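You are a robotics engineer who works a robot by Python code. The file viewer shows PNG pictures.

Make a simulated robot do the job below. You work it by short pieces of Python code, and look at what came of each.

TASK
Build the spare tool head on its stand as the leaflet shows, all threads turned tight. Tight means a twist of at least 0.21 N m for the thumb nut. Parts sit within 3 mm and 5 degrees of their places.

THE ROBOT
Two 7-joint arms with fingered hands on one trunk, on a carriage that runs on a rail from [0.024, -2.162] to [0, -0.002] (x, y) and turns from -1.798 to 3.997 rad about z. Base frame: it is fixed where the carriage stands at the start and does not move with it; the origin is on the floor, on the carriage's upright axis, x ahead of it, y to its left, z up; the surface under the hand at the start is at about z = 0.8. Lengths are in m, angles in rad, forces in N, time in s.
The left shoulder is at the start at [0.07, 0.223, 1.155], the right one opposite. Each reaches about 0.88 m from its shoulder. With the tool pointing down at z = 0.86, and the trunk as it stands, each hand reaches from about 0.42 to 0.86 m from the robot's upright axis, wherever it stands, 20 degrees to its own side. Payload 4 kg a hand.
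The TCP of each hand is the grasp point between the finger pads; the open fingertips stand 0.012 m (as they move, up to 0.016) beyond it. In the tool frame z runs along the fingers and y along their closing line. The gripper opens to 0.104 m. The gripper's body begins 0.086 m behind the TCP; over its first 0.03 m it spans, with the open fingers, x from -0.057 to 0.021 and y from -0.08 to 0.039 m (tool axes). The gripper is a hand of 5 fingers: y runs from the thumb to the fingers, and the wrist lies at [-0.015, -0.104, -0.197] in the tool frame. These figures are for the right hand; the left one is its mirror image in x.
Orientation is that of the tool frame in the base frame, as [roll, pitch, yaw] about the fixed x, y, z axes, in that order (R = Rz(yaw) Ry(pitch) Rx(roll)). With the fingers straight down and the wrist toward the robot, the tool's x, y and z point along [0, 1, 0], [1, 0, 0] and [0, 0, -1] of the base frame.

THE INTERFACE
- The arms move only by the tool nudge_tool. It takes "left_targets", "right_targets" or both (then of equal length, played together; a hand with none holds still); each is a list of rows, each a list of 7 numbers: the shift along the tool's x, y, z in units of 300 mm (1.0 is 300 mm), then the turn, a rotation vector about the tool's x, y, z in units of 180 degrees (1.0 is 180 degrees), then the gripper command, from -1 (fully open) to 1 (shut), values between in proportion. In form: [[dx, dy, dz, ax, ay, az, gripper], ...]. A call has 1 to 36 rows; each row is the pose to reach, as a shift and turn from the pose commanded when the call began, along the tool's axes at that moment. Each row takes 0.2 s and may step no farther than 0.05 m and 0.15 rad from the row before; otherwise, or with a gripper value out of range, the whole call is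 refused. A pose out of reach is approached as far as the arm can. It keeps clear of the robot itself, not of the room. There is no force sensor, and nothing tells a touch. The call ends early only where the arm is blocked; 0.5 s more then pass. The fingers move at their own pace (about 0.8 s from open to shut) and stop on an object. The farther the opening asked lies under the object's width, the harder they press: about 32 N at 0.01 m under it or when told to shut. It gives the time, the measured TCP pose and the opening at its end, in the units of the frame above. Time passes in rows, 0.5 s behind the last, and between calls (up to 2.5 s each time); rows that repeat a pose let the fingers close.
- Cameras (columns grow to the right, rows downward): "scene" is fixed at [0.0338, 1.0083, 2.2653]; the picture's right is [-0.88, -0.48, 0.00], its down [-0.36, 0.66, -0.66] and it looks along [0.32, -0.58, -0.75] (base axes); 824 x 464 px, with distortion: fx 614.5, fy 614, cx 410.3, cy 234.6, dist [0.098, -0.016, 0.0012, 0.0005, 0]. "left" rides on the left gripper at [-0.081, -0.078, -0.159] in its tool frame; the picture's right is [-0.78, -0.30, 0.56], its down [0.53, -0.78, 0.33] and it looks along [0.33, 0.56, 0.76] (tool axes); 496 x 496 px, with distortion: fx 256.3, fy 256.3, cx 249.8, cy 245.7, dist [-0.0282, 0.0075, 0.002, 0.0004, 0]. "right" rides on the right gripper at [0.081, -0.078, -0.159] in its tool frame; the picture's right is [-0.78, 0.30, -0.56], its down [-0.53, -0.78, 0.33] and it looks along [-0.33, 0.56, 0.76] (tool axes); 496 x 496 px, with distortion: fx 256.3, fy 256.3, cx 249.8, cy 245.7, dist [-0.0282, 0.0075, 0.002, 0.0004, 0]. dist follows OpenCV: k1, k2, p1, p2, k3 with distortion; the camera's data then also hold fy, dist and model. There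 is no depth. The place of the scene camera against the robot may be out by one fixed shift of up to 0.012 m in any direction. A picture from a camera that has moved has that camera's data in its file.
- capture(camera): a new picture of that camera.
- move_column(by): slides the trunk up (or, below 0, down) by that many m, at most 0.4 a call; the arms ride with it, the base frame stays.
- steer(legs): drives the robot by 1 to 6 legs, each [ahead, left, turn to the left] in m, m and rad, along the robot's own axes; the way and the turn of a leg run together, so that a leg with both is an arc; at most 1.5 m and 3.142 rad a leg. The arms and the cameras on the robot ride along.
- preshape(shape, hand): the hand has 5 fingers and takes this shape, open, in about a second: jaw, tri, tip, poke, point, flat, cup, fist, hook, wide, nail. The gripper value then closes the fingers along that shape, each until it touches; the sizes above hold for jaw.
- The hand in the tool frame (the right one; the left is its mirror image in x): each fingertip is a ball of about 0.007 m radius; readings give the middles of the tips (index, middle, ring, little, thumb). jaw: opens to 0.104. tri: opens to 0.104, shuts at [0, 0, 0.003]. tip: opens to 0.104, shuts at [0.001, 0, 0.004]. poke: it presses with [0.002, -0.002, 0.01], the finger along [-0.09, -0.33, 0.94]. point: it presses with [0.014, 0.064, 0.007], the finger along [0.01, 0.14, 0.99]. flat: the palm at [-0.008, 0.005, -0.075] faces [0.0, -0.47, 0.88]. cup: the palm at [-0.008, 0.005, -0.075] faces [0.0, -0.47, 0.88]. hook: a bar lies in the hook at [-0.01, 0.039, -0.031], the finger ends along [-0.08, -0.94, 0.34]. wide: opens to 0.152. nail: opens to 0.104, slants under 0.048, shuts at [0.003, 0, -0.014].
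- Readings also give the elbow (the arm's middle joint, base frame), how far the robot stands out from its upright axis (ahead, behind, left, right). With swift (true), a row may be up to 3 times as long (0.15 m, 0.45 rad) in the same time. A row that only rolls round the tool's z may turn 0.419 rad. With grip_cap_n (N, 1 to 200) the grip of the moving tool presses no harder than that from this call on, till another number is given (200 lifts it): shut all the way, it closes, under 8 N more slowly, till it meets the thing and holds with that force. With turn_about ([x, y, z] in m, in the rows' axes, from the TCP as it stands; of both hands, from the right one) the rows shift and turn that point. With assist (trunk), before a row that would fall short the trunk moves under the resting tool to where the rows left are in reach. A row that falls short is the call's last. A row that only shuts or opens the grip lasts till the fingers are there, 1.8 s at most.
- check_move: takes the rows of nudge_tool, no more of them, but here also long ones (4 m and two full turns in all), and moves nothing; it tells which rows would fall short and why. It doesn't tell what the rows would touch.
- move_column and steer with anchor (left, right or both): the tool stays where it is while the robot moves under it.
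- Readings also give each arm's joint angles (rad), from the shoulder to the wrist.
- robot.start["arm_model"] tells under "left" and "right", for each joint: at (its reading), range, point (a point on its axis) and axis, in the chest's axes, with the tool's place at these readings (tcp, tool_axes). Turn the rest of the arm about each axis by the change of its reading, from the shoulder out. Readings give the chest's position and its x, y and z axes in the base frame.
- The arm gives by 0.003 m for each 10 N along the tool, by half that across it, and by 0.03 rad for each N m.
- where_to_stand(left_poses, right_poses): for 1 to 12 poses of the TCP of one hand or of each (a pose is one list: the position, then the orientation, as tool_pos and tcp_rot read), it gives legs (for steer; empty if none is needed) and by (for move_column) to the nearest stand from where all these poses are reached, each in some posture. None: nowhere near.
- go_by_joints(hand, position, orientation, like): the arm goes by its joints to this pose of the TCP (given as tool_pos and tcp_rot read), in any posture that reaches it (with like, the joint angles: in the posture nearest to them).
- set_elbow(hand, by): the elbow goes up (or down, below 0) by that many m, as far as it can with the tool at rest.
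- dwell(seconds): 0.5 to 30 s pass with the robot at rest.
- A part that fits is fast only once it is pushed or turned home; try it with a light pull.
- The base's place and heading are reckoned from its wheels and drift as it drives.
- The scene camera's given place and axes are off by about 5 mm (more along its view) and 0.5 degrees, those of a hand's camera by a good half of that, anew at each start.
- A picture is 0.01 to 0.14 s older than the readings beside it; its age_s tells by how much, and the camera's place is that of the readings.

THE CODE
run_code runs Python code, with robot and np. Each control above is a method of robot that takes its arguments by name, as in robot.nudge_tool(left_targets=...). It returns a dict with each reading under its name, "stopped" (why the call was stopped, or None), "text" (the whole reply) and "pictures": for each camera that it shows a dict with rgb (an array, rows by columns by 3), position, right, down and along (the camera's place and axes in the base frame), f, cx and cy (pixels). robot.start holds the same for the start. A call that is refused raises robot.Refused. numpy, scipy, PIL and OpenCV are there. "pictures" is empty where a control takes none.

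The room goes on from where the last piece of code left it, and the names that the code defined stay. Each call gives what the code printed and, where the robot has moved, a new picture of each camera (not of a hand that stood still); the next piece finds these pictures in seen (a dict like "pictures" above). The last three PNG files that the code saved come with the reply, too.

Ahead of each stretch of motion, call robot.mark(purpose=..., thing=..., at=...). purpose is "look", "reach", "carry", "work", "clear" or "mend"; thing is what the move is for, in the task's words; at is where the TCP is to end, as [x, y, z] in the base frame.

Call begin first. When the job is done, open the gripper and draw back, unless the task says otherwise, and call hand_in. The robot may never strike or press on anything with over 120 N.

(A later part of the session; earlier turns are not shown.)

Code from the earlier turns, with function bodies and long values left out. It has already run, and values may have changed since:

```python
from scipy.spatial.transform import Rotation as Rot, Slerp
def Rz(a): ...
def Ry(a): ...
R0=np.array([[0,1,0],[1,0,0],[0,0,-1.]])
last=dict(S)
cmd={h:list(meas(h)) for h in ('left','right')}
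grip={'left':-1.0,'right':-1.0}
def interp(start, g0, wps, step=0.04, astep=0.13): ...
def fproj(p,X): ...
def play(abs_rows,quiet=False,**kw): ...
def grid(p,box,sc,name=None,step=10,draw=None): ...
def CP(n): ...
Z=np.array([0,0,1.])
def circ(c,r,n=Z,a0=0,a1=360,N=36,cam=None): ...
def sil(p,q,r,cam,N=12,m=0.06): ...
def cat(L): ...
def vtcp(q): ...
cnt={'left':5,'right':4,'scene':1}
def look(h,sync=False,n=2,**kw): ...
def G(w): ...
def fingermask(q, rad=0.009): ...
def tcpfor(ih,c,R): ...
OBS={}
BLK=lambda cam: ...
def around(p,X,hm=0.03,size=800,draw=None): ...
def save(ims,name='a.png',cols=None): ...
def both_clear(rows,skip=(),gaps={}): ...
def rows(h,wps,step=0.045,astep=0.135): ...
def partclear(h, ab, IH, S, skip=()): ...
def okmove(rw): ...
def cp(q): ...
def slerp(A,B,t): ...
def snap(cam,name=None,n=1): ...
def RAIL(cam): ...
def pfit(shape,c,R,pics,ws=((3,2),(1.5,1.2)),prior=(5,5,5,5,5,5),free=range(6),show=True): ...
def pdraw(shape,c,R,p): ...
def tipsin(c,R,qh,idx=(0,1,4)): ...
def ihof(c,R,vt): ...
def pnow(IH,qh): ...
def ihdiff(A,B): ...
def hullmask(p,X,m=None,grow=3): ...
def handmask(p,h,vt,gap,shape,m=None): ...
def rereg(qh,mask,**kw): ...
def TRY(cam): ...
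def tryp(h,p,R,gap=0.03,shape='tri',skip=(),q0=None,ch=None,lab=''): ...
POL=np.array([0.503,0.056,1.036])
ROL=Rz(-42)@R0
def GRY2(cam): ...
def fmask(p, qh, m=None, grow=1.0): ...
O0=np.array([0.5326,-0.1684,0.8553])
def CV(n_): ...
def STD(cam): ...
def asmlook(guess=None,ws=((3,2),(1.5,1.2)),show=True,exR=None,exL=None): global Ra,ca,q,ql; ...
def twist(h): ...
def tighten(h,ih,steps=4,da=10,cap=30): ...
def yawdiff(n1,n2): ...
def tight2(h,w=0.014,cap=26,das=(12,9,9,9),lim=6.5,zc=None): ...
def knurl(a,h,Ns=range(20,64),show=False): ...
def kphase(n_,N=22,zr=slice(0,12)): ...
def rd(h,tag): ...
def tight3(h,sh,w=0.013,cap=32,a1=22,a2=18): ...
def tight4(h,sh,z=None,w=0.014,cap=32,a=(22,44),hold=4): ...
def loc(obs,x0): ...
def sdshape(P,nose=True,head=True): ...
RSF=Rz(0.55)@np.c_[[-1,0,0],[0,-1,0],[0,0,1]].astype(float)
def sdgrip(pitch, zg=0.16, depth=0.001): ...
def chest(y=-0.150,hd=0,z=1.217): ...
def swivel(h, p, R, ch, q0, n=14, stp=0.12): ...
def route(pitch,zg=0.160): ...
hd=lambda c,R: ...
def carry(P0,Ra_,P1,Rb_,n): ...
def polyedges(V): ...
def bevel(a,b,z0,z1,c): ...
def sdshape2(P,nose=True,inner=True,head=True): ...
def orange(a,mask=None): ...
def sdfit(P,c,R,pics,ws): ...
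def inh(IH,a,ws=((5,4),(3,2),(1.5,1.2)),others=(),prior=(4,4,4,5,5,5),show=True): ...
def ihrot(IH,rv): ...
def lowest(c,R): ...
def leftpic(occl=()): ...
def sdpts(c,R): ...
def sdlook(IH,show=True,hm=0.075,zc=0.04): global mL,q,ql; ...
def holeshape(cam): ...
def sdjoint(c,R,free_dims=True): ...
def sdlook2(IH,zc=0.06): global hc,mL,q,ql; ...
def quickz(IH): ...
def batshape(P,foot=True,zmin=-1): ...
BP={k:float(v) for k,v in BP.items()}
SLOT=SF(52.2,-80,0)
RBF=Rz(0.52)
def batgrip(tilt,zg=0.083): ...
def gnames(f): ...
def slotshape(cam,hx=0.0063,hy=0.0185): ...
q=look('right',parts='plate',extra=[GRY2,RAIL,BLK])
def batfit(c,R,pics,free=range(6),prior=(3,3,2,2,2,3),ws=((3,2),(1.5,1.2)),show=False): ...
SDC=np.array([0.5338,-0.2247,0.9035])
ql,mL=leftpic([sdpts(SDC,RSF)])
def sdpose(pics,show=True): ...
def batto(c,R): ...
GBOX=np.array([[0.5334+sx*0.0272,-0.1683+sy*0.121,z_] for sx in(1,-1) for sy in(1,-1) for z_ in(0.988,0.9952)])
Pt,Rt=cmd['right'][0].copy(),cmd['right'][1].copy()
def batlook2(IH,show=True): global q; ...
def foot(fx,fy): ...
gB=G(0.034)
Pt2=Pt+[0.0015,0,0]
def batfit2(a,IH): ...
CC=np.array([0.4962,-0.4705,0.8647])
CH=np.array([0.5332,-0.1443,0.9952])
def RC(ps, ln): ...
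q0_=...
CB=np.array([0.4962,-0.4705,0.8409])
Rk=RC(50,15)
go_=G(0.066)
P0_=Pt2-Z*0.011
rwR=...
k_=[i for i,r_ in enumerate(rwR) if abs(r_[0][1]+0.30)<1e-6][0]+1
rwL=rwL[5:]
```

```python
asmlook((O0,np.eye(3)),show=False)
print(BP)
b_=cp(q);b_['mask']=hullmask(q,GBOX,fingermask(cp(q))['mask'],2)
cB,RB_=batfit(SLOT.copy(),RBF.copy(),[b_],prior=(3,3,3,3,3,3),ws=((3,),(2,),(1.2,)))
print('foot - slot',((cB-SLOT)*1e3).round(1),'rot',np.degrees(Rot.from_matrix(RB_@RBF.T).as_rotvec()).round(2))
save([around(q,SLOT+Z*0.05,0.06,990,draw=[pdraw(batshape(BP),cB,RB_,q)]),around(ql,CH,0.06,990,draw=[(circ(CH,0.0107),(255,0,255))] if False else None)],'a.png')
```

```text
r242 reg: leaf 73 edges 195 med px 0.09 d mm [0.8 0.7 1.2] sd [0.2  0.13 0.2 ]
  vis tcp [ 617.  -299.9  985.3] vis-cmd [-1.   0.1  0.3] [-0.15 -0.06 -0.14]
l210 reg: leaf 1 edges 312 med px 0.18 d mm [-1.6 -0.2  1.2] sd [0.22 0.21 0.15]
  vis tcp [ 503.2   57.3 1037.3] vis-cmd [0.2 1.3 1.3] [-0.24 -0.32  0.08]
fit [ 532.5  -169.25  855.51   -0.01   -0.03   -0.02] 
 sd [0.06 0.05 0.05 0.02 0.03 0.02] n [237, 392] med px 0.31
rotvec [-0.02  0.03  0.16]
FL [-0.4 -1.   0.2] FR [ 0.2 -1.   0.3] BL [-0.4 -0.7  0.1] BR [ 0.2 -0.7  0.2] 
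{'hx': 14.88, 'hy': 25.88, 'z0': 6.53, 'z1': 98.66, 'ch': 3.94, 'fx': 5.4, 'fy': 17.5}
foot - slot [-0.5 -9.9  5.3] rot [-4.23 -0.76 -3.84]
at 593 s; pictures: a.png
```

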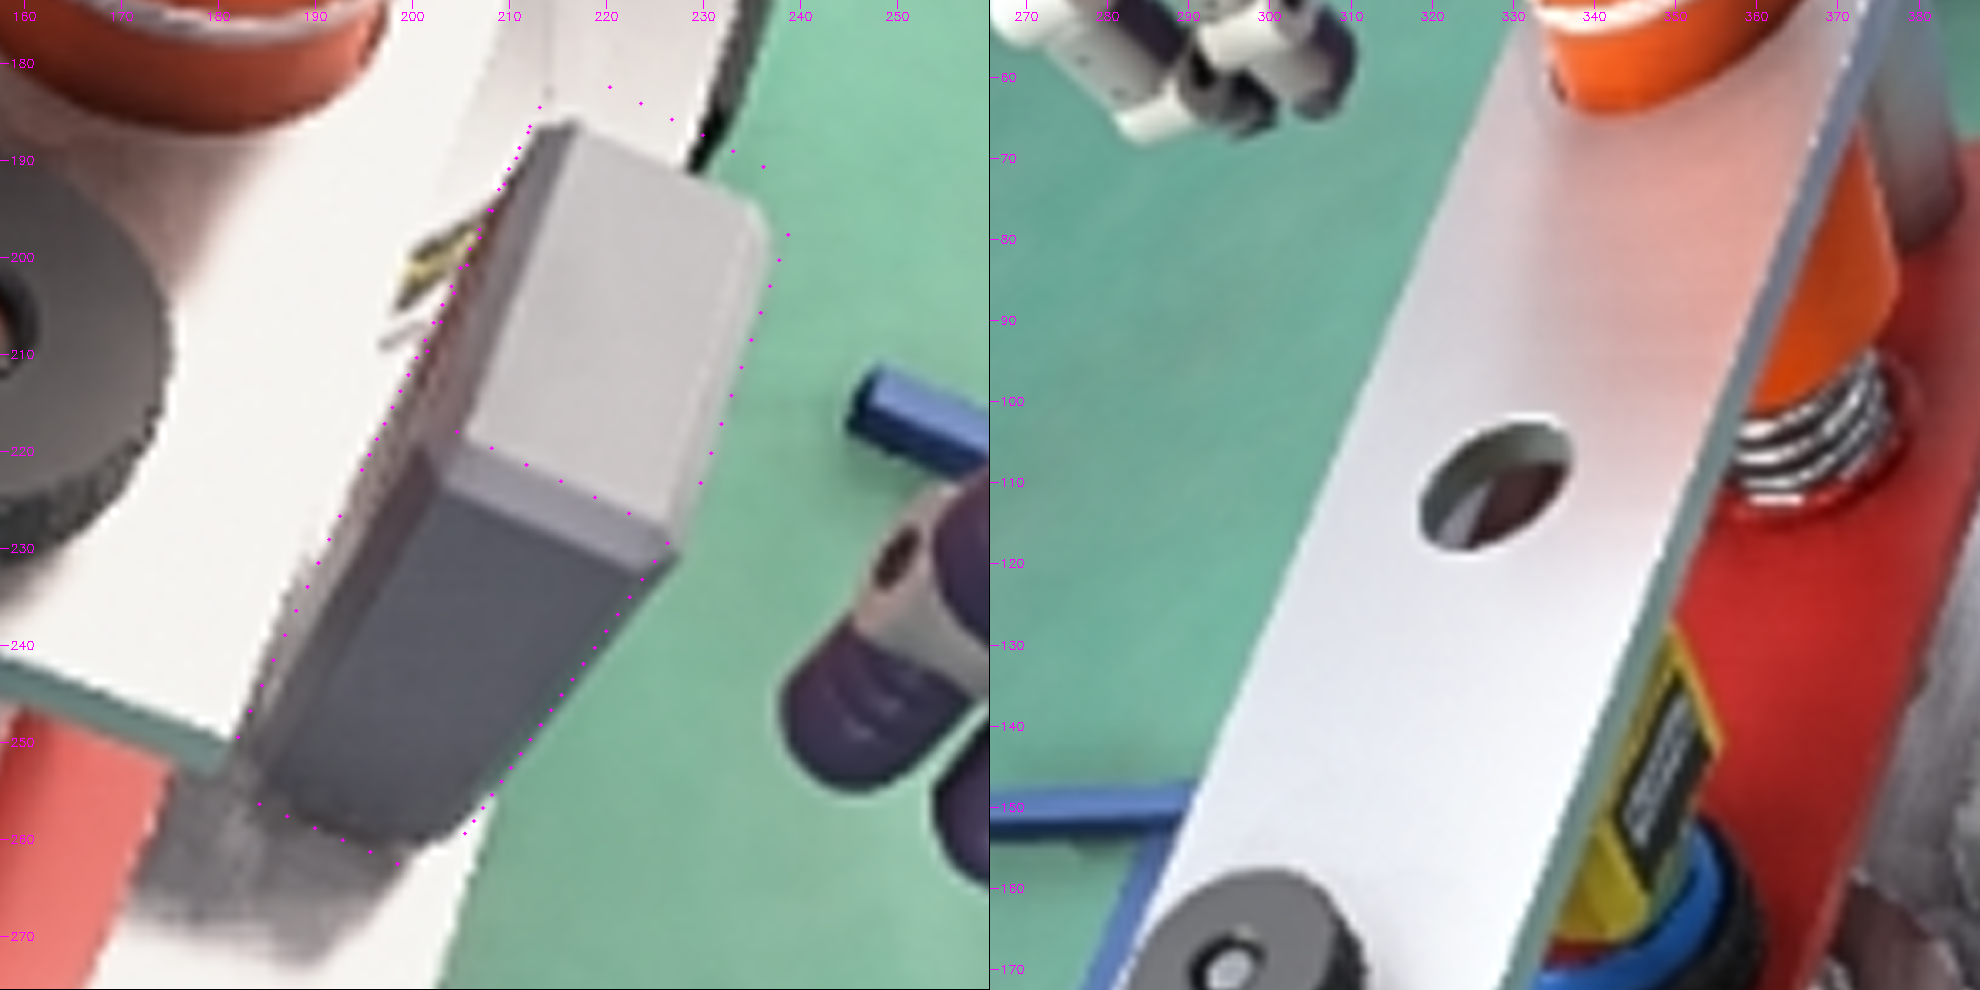

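```python
cB,RB_=batfit(SLOT-Z*0.0065+np.array([0,-0.0008,0]),RBF.copy(),[b_],prior=(1.5,1.5,3,1,1,1),ws=((2,),(1.2,)))
print('foot - slot',((cB-SLOT)*1e3).round(1),'rot',np.degrees(Rot.from_matrix(RB_@RBF.T).as_rotvec()).round(2))
def shole(cam): return [circ(np.zeros(3),0.0107,Z,N=30)]
ql2=rereg(ql,fingermask(cp(ql))['mask'],parts='plate',extra=[GRY2,RAIL,BLK,TRY],sr=0.08)
cH,_=pfit(shole,CH.copy(),np.eye(3),[ql],free=[0,1],ws=((3,2),(1.5,1.2)))
print(cH*1e3)
save([around(q,SLOT+Z*0.05,0.06,990,draw=[pdraw(batshape(BP),cB,RB_,q)]),around(ql,CH,0.03,990,draw=[pdraw(shole,cH,np.eye(3),ql),(cat(GRY2(ql['position']))[0],(0,255,255))])],'a.png')
```

```text
foot - slot [ 0.1 -4.2 -3.8] rot [-1.12 -0.17 -1.94]
l210 reg: leaf 1 edges 447 med px 0.22 d mm [-1.5  1.2  0.7] sd [0.12 0.19 0.1 ]
  vis tcp [ 503.2   58.3 1036.7] vis-cmd [0.2 2.3 0.7] [-0.37 -0.3   0.06]
fit [ 533.49 -146.6   995.2     0.      0.      0.  ] 
 sd [0.15 0.16 0.   0.   0.   0.  ] n [30] med px 0.42
[ 533.494  -146.5966  995.2   ]
at 593 s; pictures: a.png
```

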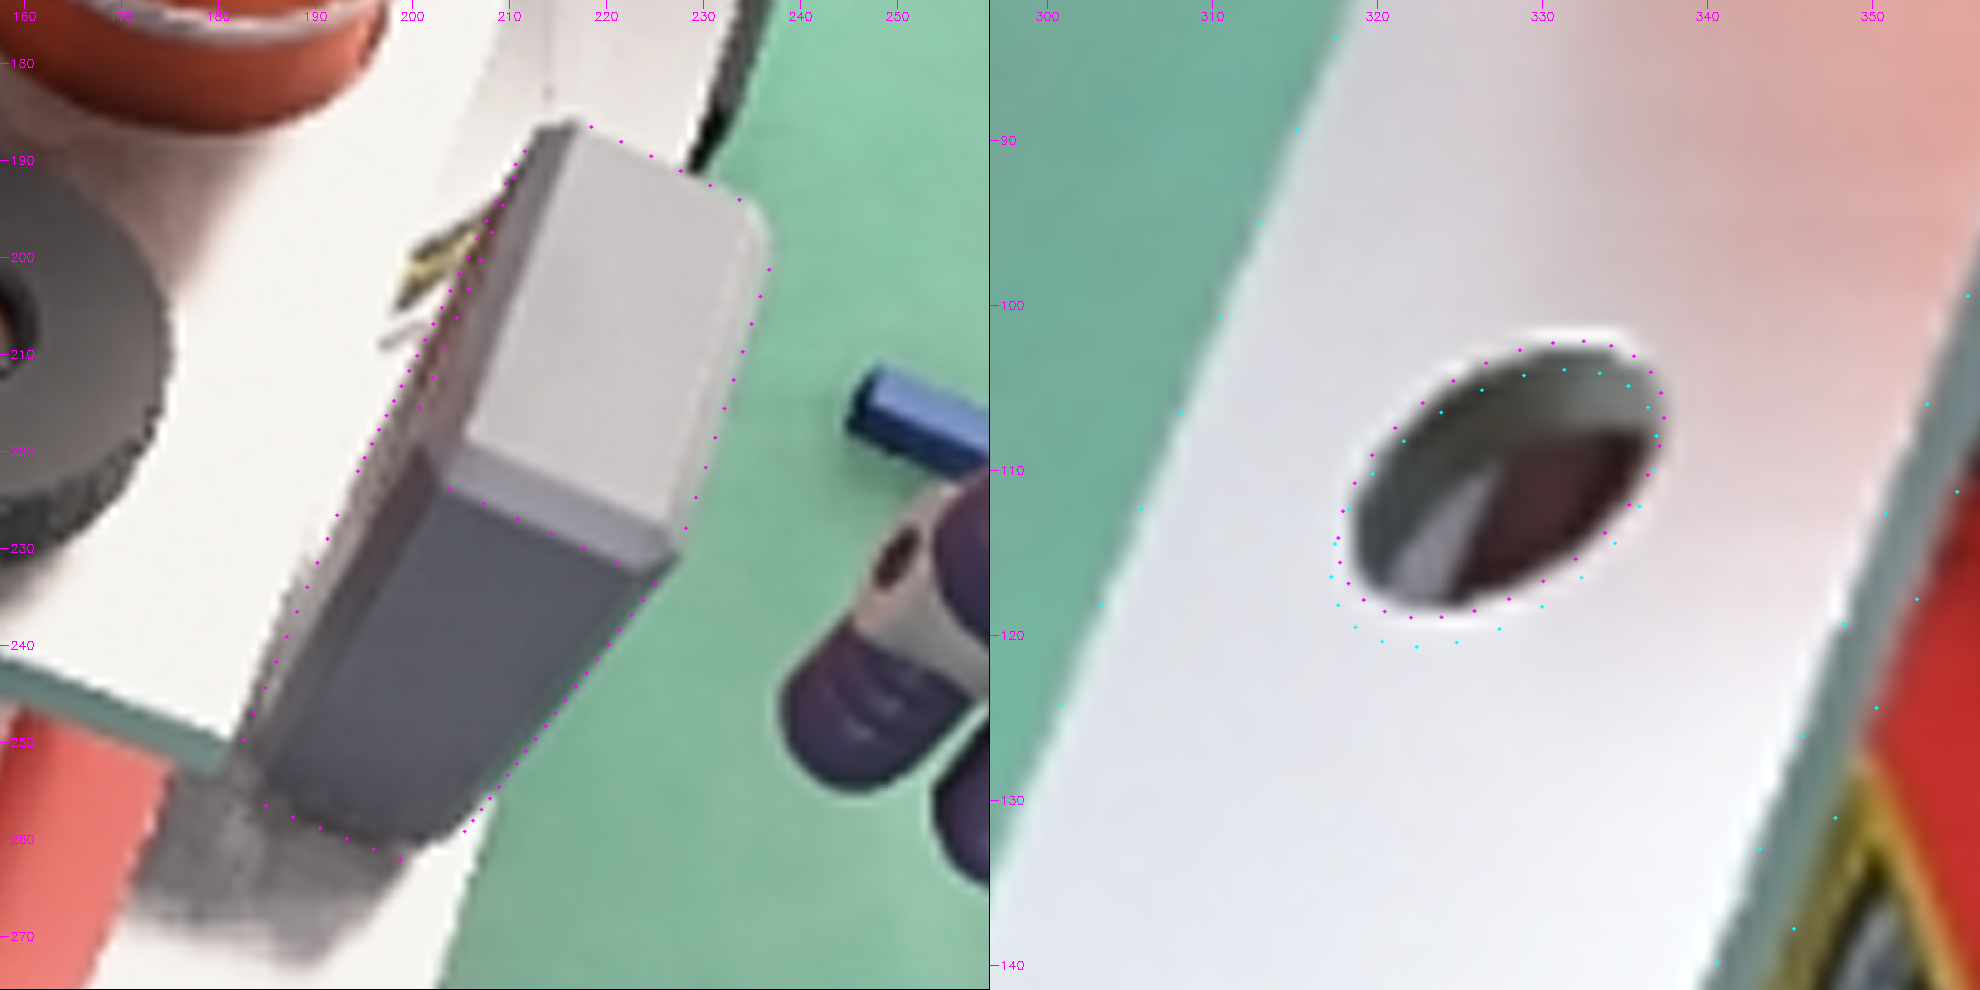

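```python
qbat1=b_
robot.mark(purpose='reach',thing='coupling',at=[float(x) for x in CB+Z*0.0215])
rw=rows('right',[(np.array([0.565,-0.41,0.955]),slerp(Rt,Rk,0.65),G(0.07)),(CB+Z*0.05,Rk,G(0.072))])
both_clear({'right':rw})
r=play({'right':rw},quiet=True);rd('right','')
q=look('right',parts='plate',extra=[GRY2,RAIL,BLK,STD])
```

```text
rows {'right': 6} [(18.2, 'right', 'changer', 'index', 5), (30.4, 'right', 'grey', 'index', 1), (34.2, 'right', 'block', 'index', 5), (42.3, 'right', 'battery', 'index', 0), (46.7, 'right', 'nutR', 'index', 1), (50.0, 'right', 'silR', 'index', 0), (51.2, 'right', 'sdhead', 'index', 0)] {'right': 0} {'right': [1.6, 1.3, -2.1, 2.0, 1.1, -0.5, -0.1]}
 t 595.3 err [-2.9 -1.1  1.7] rot [0.05 0.02 0.08] gap 0.0717 twist 0.1 [[9.2, 43.7, 4.0], [-9.3, 41.7, 4.5], [-0.1, -43.9, 3.1]] [1.607, 1.347, -2.077, 2.018, 1.119, -0.475, -0.065]
r243 reg: leaf 0 edges 299 med px 0.32 d mm [-1.1  0.3 -0.6] sd [0.1  0.14 0.12]
  vis tcp [ 492.8 -470.9  892.3] vis-cmd [-3.4 -0.4  1.4] [ 0.09 -0.   -0.11]
at 595 s; pictures: scene, right
```

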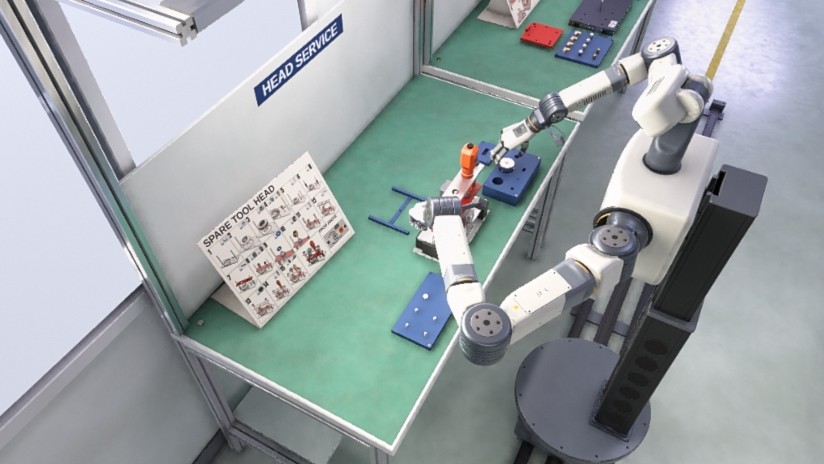

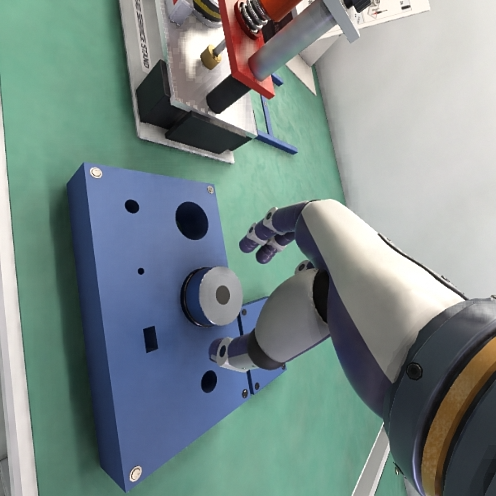

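```python
CP_={'r':24.4,'rd':7.8,'rb':25.0,'h':23.8}
def cplshape(P=None):
    P=P or CP_;r_,rd_,rb_,h_=[P[k]/1e3 for k in('r','rd','rb','h')]
    def sh(cam):   # origin: centre of top
        c=np.zeros(3)
        o=[circ(c,r_,Z,N=36),circ(c,rd_,Z,N=18)]+sil(c,-Z*0.015,r_,cam,10)
        if P.get('bot',1): o+=[circ(-Z*h_,rb_,Z,a0=-70,a1=70,N=14,cam=cam)]
        return o
    return sh
b_=cp(q);b_['mask']=fingermask(cp(q))['mask']
cC,RCc=pfit(cplshape(dict(CP_,bot=0)),CC.copy(),np.eye(3),[b_],free=[0,1],ws=((3,2),(1.5,1.2)))
save([around(q,CC-Z*0.008,0.04,990,draw=[pdraw(cplshape(),cC,RCc,q)]),grid(q,(150,0,330,180),5.5)],'a.png')
```

```text
fit [ 496.21 -470.62  864.7     0.      0.      0.  ] 
 sd [0.07 0.05 0.   0.   0.   0.  ] n [71] med px 0.19
at 595 s; pictures: a.png
```

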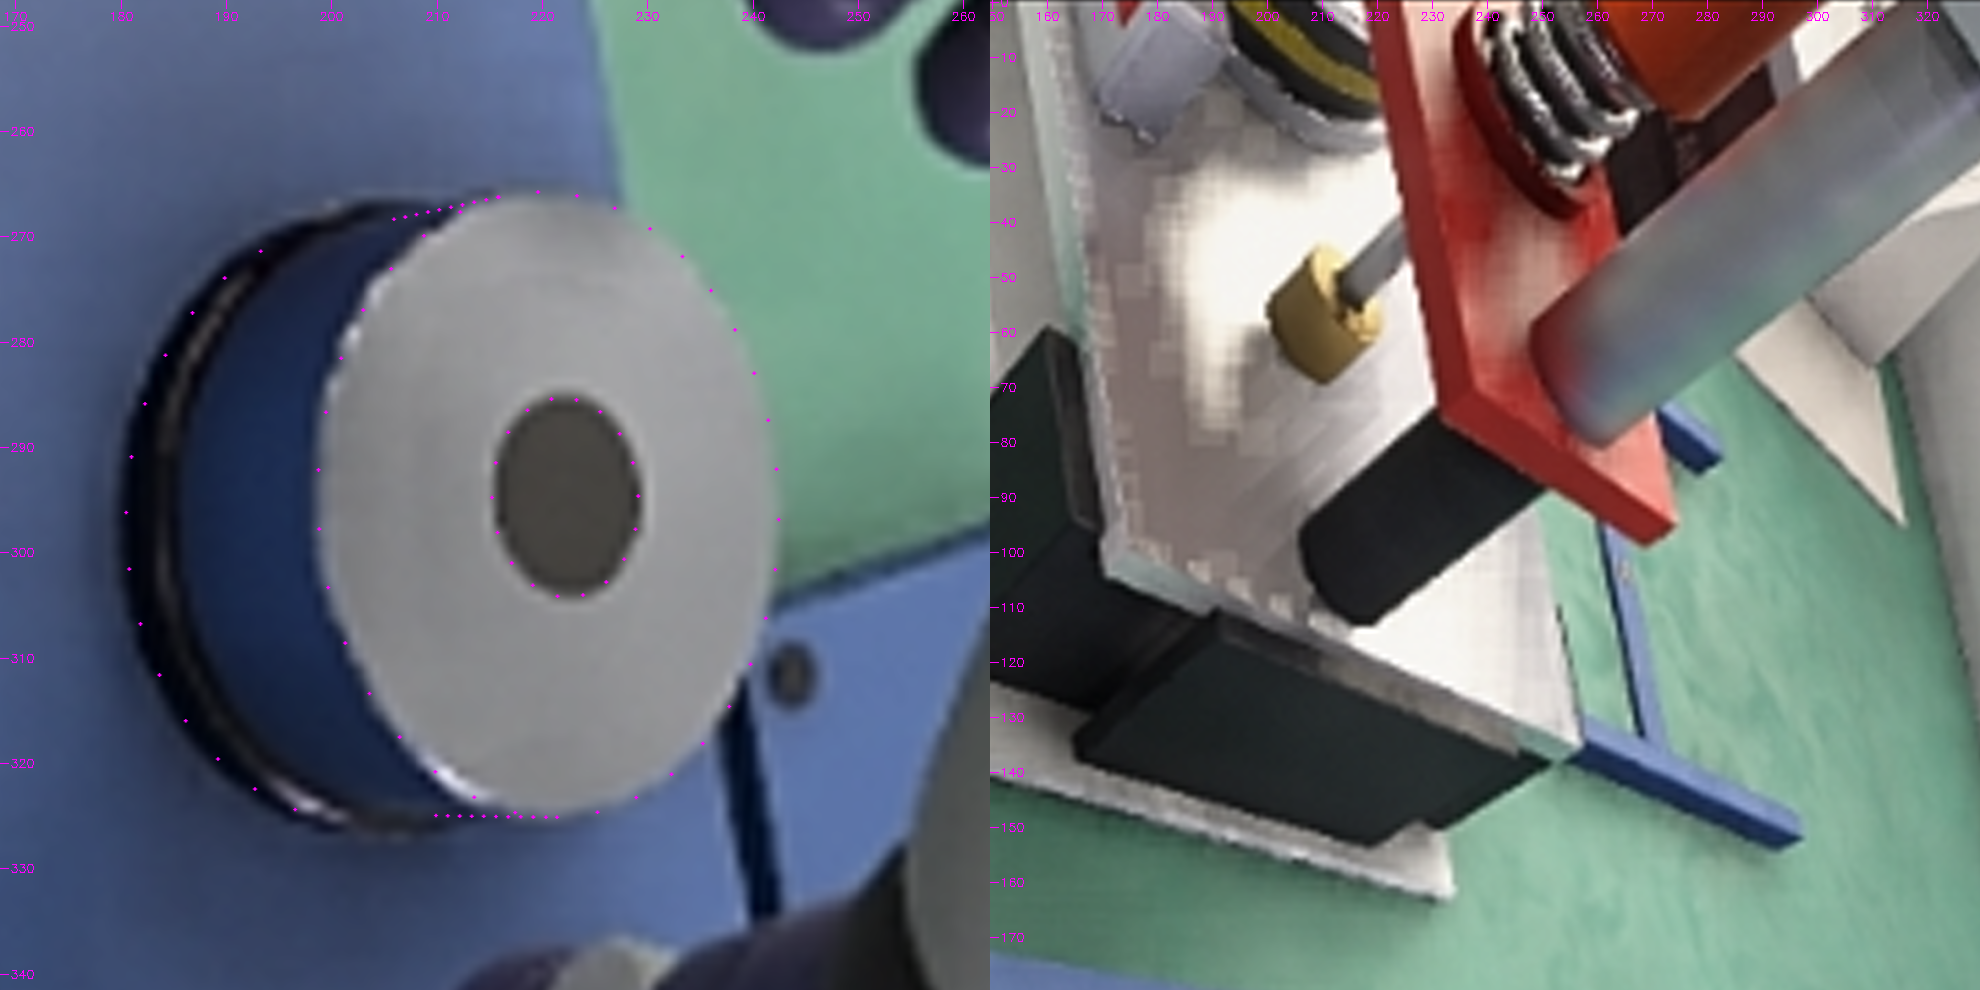

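```python
CC=cC.copy()
Pk=np.array([0.4972,-0.4692,0.8617])
r=play({'right':rows('right',[(Pk+Z*0.012,Rk,G(0.068),0.02),(Pk,Rk,G(0.064),0.012)])},quiet=True);rd('right','')
q=look('right',parts='plate',extra=[RAIL,BLK,STD])
print('coupling top in tool frame',((q['vt'][1].T@(CC-Z*0.009-q['vt'][0]))*1e3).round(1))
```

```text
t 596.3 err [-1.7 -0.9  2.2] rot [0.05 0.02 0.08] gap 0.0641 twist 0.1 [[8.8, 39.1, 3.6], [-9.0, 37.8, 4.0], [-0.2, -39.9, 3.2]] [1.524, 1.304, -2.075, 1.969, 1.018, -0.412, 0.016]
r244 reg: leaf 0 edges 288 med px 0.28 d mm [-0.6  1.3  0.8] sd [0.08 0.13 0.1 ]
  vis tcp [ 494.2 -469.6  863.2] vis-cmd [-3.  -0.4  1.5] [-0.03  0.06 -0.04]
coupling top in tool frame [-0.2  0.6  7.8]
at 596 s; pictures: scene, right
```

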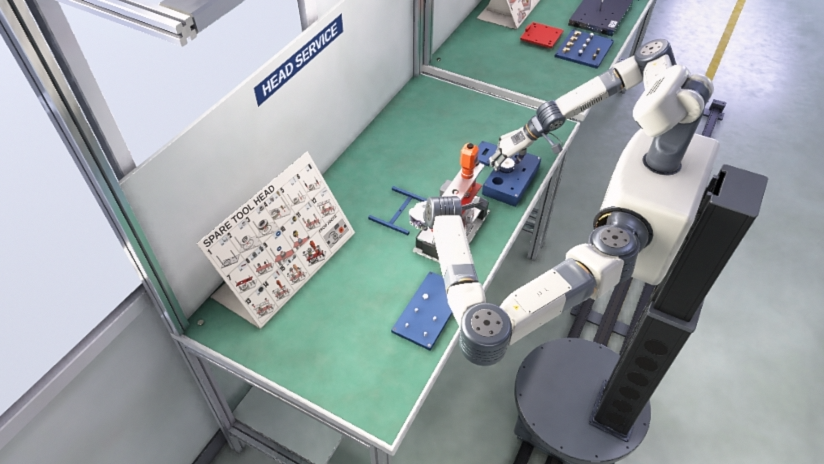

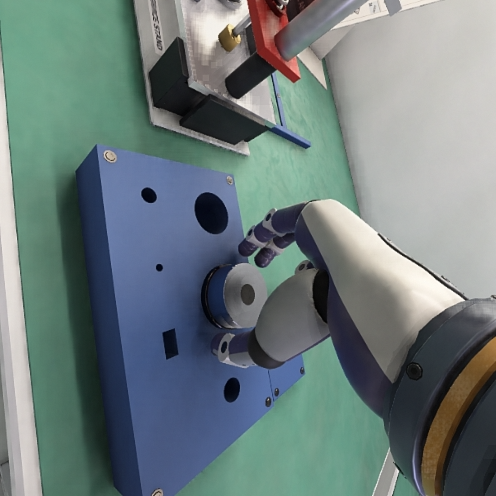

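```python
gC=G(0.033)
Pk=Pk+np.array([0.0003,0,-0.001])
r=play({'right':[(Pk,Rk,G(0.056)),(Pk,Rk,gC),(Pk,Rk,gC)]},quiet=True,grip_cap_n=32);rd('right','')
q=look('right',parts='plate',extra=[RAIL,BLK,STD])
b_=cp(q);b_['mask']=fmask(q,q)
cC,RCc=pfit(cplshape(dict(CP_,bot=0)),CC.copy(),np.eye(3),[b_],free=[0,1],ws=((2,),(1.2,)))
save([around(q,CC-Z*0.008,0.045,990,draw=[pdraw(cplshape(),cC,RCc,q)])],'a.png')
```

```text
t 597.8 err [-2.5 -3.3 -0.3] rot [-0.12  0.16 -0.1 ] gap 0.0369 twist -0.3 [[8.7, 28.4, 3.5], [-8.6, 28.8, 2.3], [0.3, -28.4, 3.2]] [1.522, 1.302, -2.077, 1.963, 1.021, -0.41, 0.012]
r245 reg: leaf 0 edges 274 med px 0.24 d mm [-0.5  0.1  0.5] sd [0.08 0.13 0.1 ]
  vis tcp [ 494.5 -471.3  861.3] vis-cmd [-3.  -2.1  0.6] [ 0.    0.19 -0.11]
fit [ 496.93 -470.18  864.7     0.      0.      0.  ] 
 sd [0.08 0.06 0.   0.   0.   0.  ] n [46] med px 0.19
at 598 s; pictures: scene, right, a.png
```

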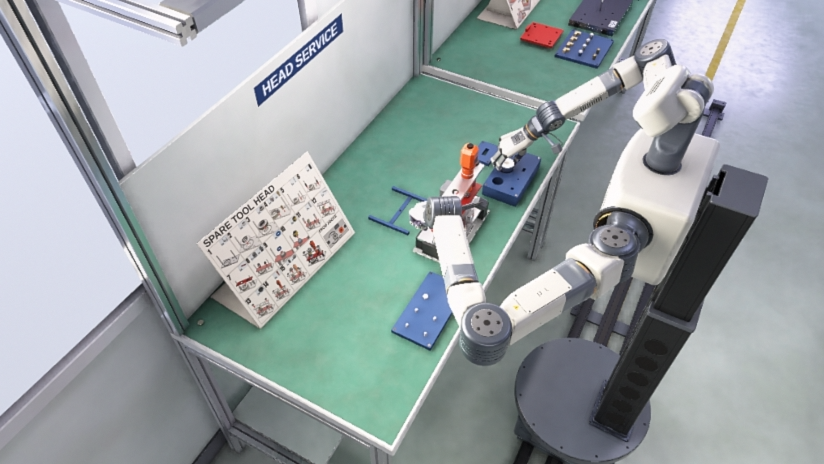

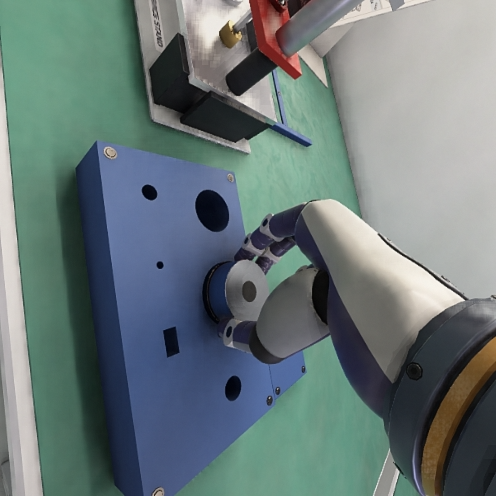

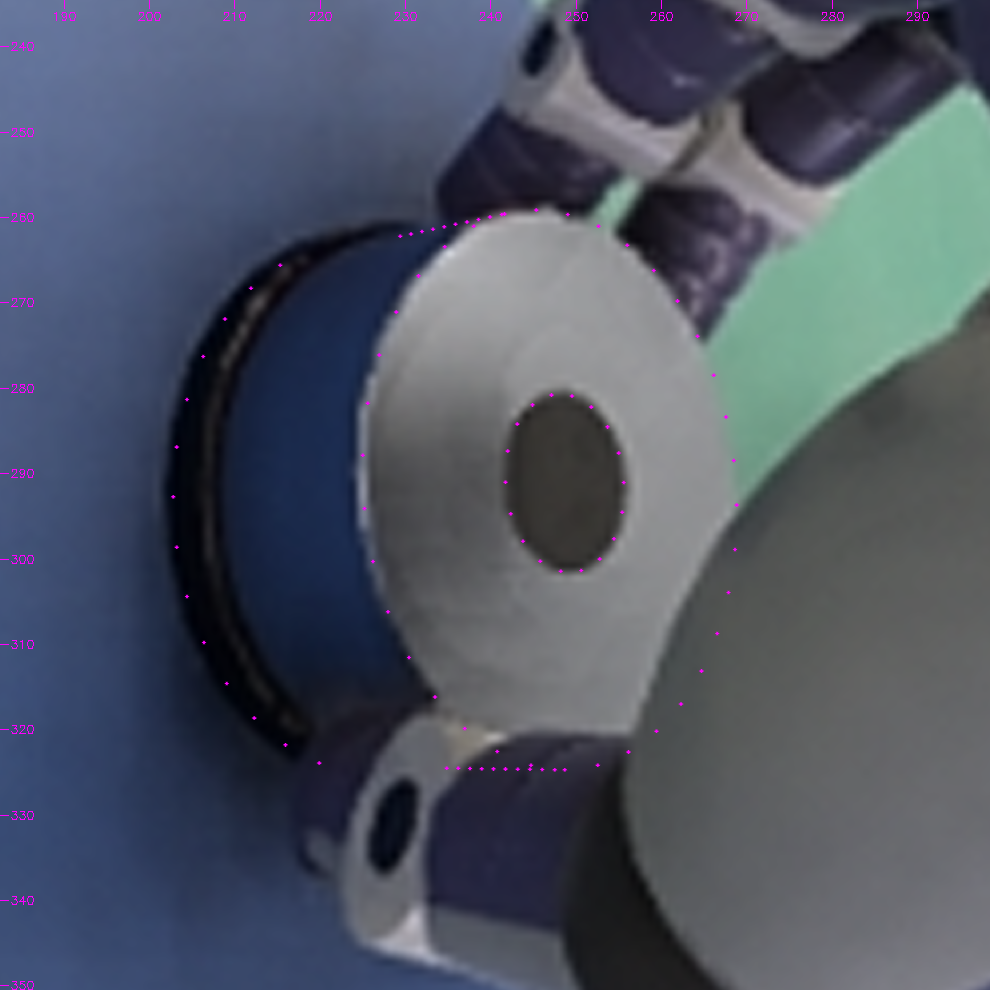

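```python
CP_['rb']=25.8
IHC=ihof(cC,np.eye(3),q['vt']);print(IHC[0]*1e3);tipsin(cC,np.eye(3),q)
robot.mark(purpose='carry',thing='coupling',at=[0.534,-0.144,1.0165])
d_=np.array([-0.001,-0.002,0])
rw=[(Pk+d_+Z*z_,Rk,gC) for z_ in (0.004,0.010,0.018,0.030,0.05)]+[(Pk+d_+np.array([0.004,0.005,0.085]),Rk,gC),(Pk+d_+np.array([0.008,0.012,0.12]),Rk,gC)]
okmove({'right':rw})
r=play({'right':rw},quiet=True);rd('right','')
def cpfit(a,IH,prior=(1.5,1.5,1.5,3,3,1),others=(),ws=((3,2),(1.5,1.2))):
    b=cp(a);b['mask']=fmask(a,a)
    c,R=pfit(cplshape(),*pnow(IH,a),[b]+list(others),free=range(5),prior=prior,ws=ws);IHn=ihof(c,R,a['vt']);ihdiff(IH,IHn);return IHn,c,R
def cppts(c,R):
    return np.vstack([c+circ(np.array([0,0,z_]),0.027,Z,N=16)[0]@R.T for z_ in (0,-0.025)])
cnt['right']+=1;n_='r%d'%cnt['right'];snap('right',n_,3);a=CV(n_);c_,R_=pnow(IHC,a)
q=rereg(a,hullmask(a,cppts(c_,R_),fingermask(cp(a))['mask']),parts='plate',extra=[GRY2,RAIL,BLK,STD],sr=0.08)
IHC2,cC,RCc=cpfit(q,IHC);print('tilt',np.degrees(np.arcsin(RCc[:2,2])).round(2))
save([around(q,cC-Z*0.008,0.045,900,draw=[pdraw(cplshape(),cC,RCc,q)]),around(q,CB,0.03,900,draw=[(circ(CB,0.0107)[0],(255,0,255))])],'a.png')
```

```text
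[-1.98    2.4759 -2.992 ]
tips in the part frame [[10.1, 25.4, -9.1], [22.9, 15.1, -3.5], [-20.4, -23.2, -6.5]]
every row is in reach
 t 599.7 err [-2.3 -1.4  0.1] rot [-0.23  0.03  0.25] gap 0.0391 twist -0.3 [[9.8, 28.7, 3.9], [-9.4, 27.8, 3.4], [0.5, -28.0, 3.1]] [1.819, 1.377, -2.014, 2.087, 1.346, -0.698, -0.161]
r246 reg: leaf 15 edges 394 med px 0.25 d mm [-1.4  2.5 -0.9] sd [0.1  0.13 0.08]
  vis tcp [ 501.7 -459.5  980.8] vis-cmd [-2.8 -0.3  0.1] [-0.19 -0.09 -0.04]
fit [ 503.54 -457.53  984.33   -0.19    0.09    0.  ] 
 sd [0.27 0.06 0.29 0.36 0.26 0.  ] n [64] med px 0.14
in-hand change mm [ 0.9  0.2 -0.4] deg [ 1.17 -0.8  -0.32]
tilt [-0.11  1.64]
at 600 s; pictures: scene, right, a.png
```

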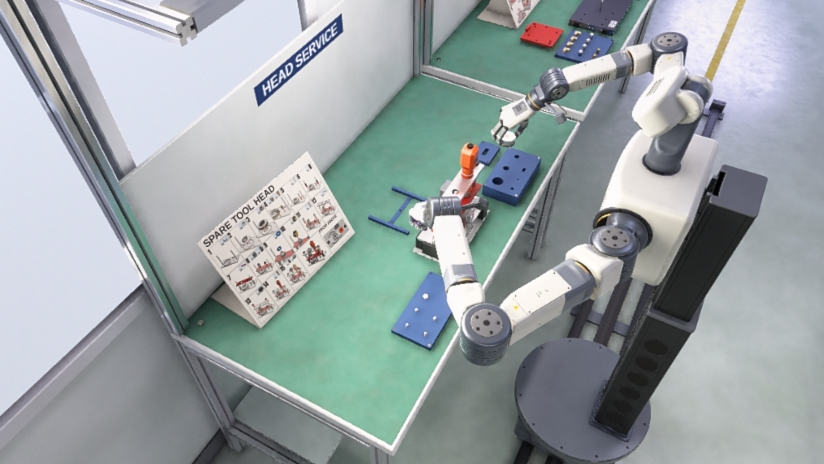

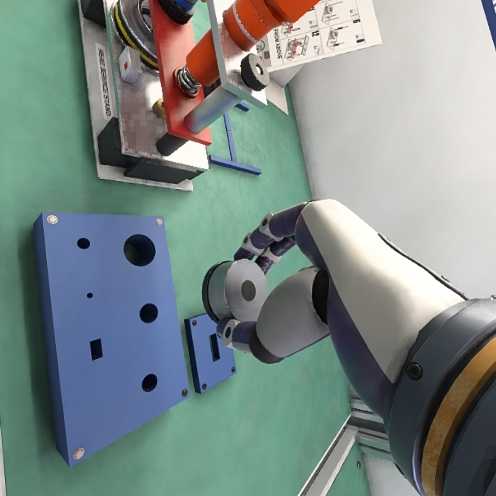

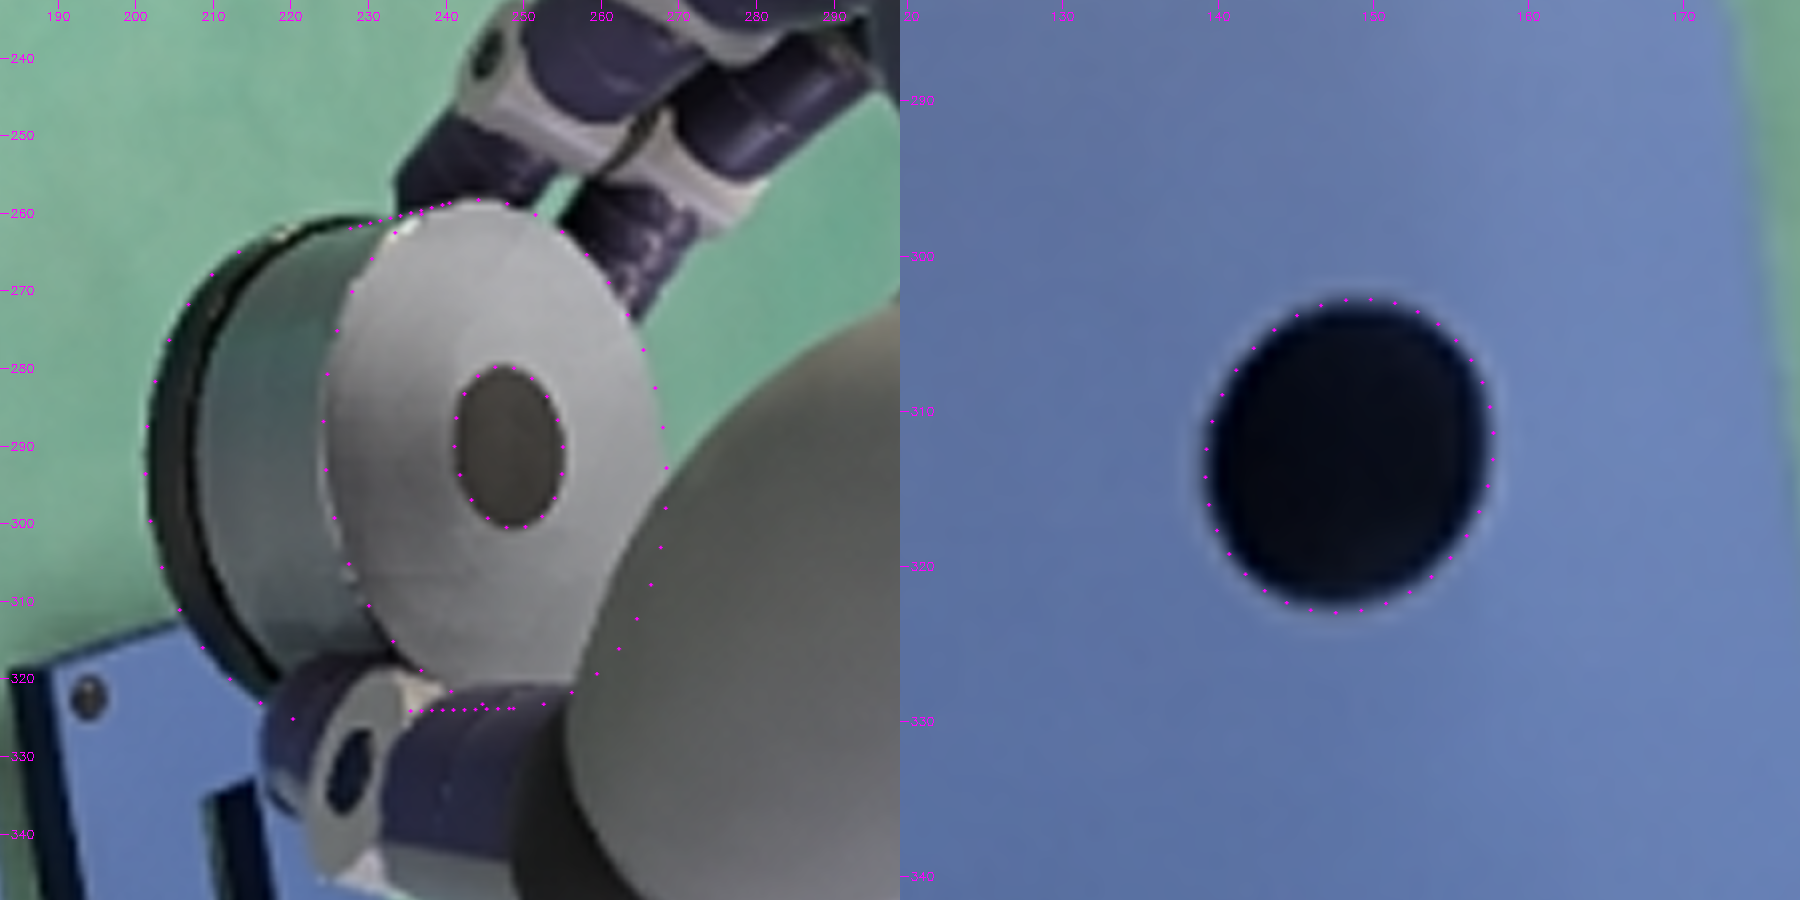

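```python
OBS.pop('changer',None)
SPC=np.array([(0.016*np.cos(t),0.016*np.sin(t),-0.013,0.012) for t in np.radians(np.arange(0,360,45))]+[(0,0,-0.028,0.011),(0,0,-0.036,0.011)])
CHa=np.array([0.5334,-0.1452,0.9952])
def cpto(c,ps):
    # TCP pose that puts the coupling's top centre at c, upright, hand yaw about ps
    ax=RCc[:,2];Rl=Rot.from_rotvec(np.cross(ax,Z)).as_matrix()
    return tcpfor(IHC2,c,Rz(ps-50)@Rl@RCc)
Pa,Ra_=cpto(CHa+Z*(0.024+0.034),22)
print(Pa*1e3)
wp=[(np.array([0.56,-0.385,1.045]),slerp(Rk,Ra_,0.3),gC),(np.array([0.612,-0.29,1.09]),slerp(Rk,Ra_,0.6),gC),(np.array([0.618,-0.21,1.10]),slerp(Rk,Ra_,0.85),gC),(np.array([0.59,-0.135,1.09]),Ra_,gC),(np.array([0.55,-0.132,1.07]),Ra_,gC),(Pa,Ra_,gC,0.02)]
rw=rows('right',wp)
both_clear({'right':rw},gaps={'right':0.046});partclear('right',rw,IHC2,SPC);okmove({'right':rw})
cnt['left']+=1;snap('left','l%d'%cnt['left'],3);a=CP('l%d'%cnt['left']);print(fproj(a,cC[None]))
save([around(a,cC-Z*0.01,0.06,700)],'a.png')
```

```text
[ 530.8798 -145.988  1049.6283]
rows {'right': 13} [(5.0, 'right', 'sdhead', 'thumb', 8), (39.5, 'right', 'grey', 'index', 12), (48.2, 'right', 'sdbarrel', 'thumb', 12), (53.8, 'right', 'cube', 'index', 12), (55.9, 'right', 'other camera', 'camera', 10), (57.0, 'right', 'nutL', 'index', 12), (71.8, 'right', 'nutR', 'index', 3)] {'right': np.float64(0.0002)} {'right': [1.9, 0.3, -1.9, 1.9, 1.1, -1.3, 1.3]}
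right part clearance [(11.0, 'grey', 12), (25.3, 'cube', 12), (29.2, 'sdhead', 12), (35.9, 'sdbarrel', 12), (49.1, 'nutL', 12)]
every row is in reach
[[ 442.2785 -105.849 ]]
at 600 s; pictures: scene, a.png
```

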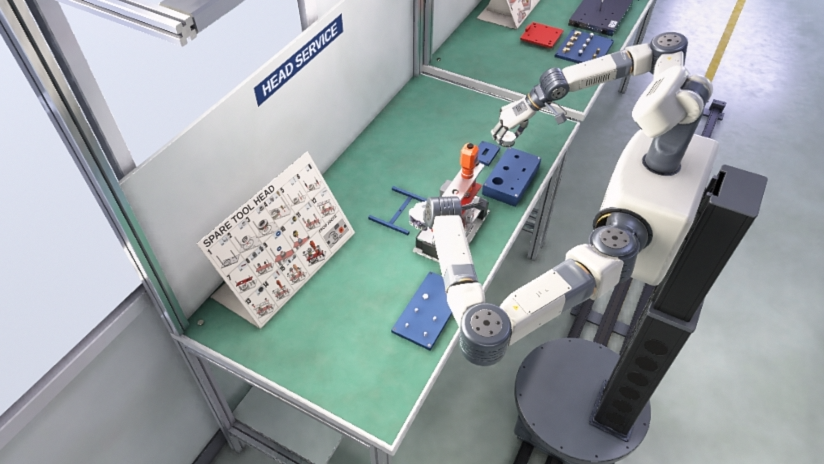

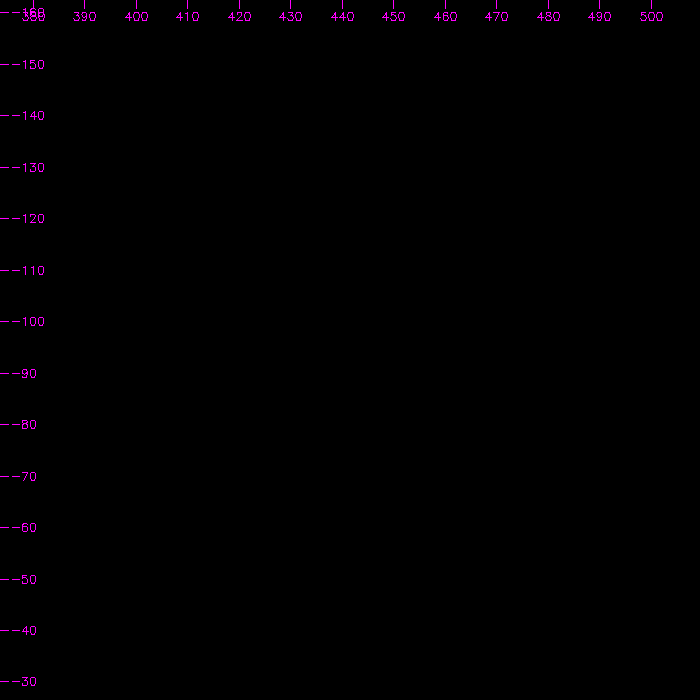

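```python
wp=[(np.array([0.565,-0.385,1.045]),slerp(Rk,Ra_,0.3),gC),(np.array([0.625,-0.29,1.10]),slerp(Rk,Ra_,0.6),gC),(np.array([0.635,-0.21,1.115]),slerp(Rk,Ra_,0.85),gC),(np.array([0.612,-0.135,1.10]),Ra_,gC),(np.array([0.555,-0.128,1.075]),Ra_,gC),(Pa,Ra_,gC,0.02)]
rw=rows('right',wp)
both_clear({'right':rw},gaps={'right':0.046});partclear('right',rw,IHC2,SPC)
if okmove({'right':rw}):
    pass
```

```text
rows {'right': 14} [(18.4, 'right', 'sdhead', 'little', 13), (39.5, 'right', 'grey', 'index', 13), (48.2, 'right', 'sdbarrel', 'thumb', 13), (53.8, 'right', 'cube', 'index', 13), (54.7, 'right', 'other camera', 'camera', 11), (57.2, 'right', 'nutL', 'index', 13), (76.9, 'right', 'nutR', 'index', 3)] {'right': np.float64(0.0002)} {'right': [1.9, 0.3, -1.9, 1.9, 1.1, -1.3, 1.3]}
right part clearance [(11.0, 'grey', 13), (25.3, 'cube', 13), (29.2, 'sdhead', 13), (35.9, 'sdbarrel', 13), (49.0, 'nutL', 13)]
every row is in reach
at 600 s; pictures: scene
```

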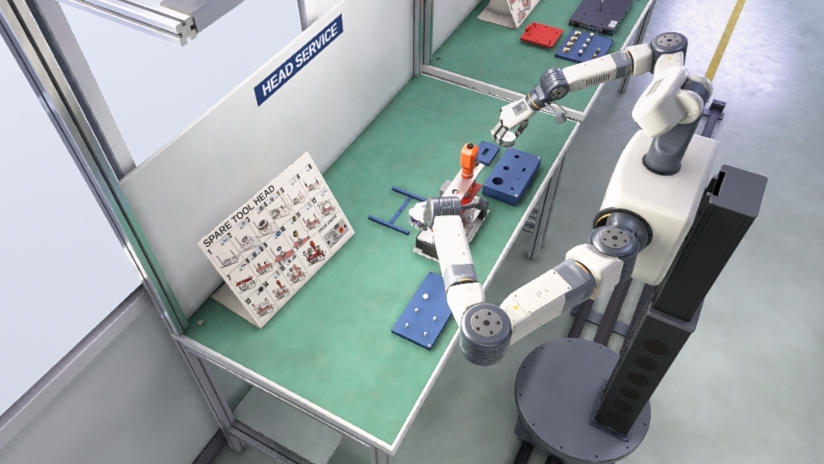

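```python
r=play({'right':rw},quiet=True);rd('right','')
def cplook(IH,show=True,exL=None):
    global q,ql
    cnt['right']+=1;n_='r%d'%cnt['right'];snap('right',n_,3);a=CV(n_);c,R=pnow(IH,a)
    cnt['left']+=1;nl='l%d'%cnt['left'];snap('left',nl,3);al=CP(nl);al['name']=nl;al['vt']=vtcp(al)
    m=hullmask(a,cppts(c,R),fingermask(cp(a))['mask']);m=hullmask(a,sdpts(SDC,RSF),m);m=handmask(a,'left',al['vt'],0.04,'tri',m)
    q=rereg(a,m,parts='plate',extra=[GRY2,RAIL,BLK],sr=0.08);c,R=pnow(IH,q)
    ml=handmask(al,'right',q['vt'],0.046,'tri',fingermask(cp(al))['mask']);ml=hullmask(al,cppts(c,R),ml);ml=hullmask(al,sdpts(SDC,RSF),ml)
    ql=rereg(al,ml,parts='plate',extra=[GRY2,RAIL,TRY],sr=0.08)
    IHn,c,R=cpfit(q,IH);print('top',(c*1e3).round(1),'tilt',np.degrees(np.arcsin(R[:2,2])).round(2))
    if show: save([around(p_,(c+CHa)/2,0.05,990,draw=[pdraw(cplshape(),c,R,p_),(cat(GRY2(p_['position']))[0],(0,255,255))]) for p_ in(q,ql)],'a.png')
    return IHn,c,R
IHC3,cC,RCc=cplook(IHC2)
```

```text
t 603.1 err [-0.9 -2.  -0.1] rot [-0.19  0.05  0.06] gap 0.0395 twist -0.5 [[9.8, 28.7, 3.9], [-9.8, 27.9, 3.0], [0.5, -28.0, 3.1]] [1.908, 0.316, -1.883, 1.927, 1.077, -1.274, 1.288]
r247 reg: leaf 41 edges 213 med px 0.13 d mm [-0.5  2.   0.2] sd [0.07 0.21 0.13]
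  vis tcp [ 529.  -145.6 1049.4] vis-cmd [-1.9  0.4 -0.2] [-0.15  0.02 -0.09]
l212 reg: leaf 1 edges 317 med px 0.2 d mm [-1.5 -0.6  0.8] sd [0.14 0.26 0.11]
  vis tcp [ 503.1   57.8 1035.4] vis-cmd [ 0.1  1.8 -0.6] [-0.2  -0.21 -0.15]
fit [ 531.81 -145.31 1052.66    0.05   -0.02    0.  ] 
 sd [0.25 0.14 0.3  0.34 0.29 0.  ] n [62] med px 0.14
in-hand change mm [-0.5  0.1  0.5] deg [-0.95  0.49  0.25]
top [ 531.8 -145.3 1052.7] tilt [-0.7  -0.67]
at 603 s; pictures: scene, right, a.png
```

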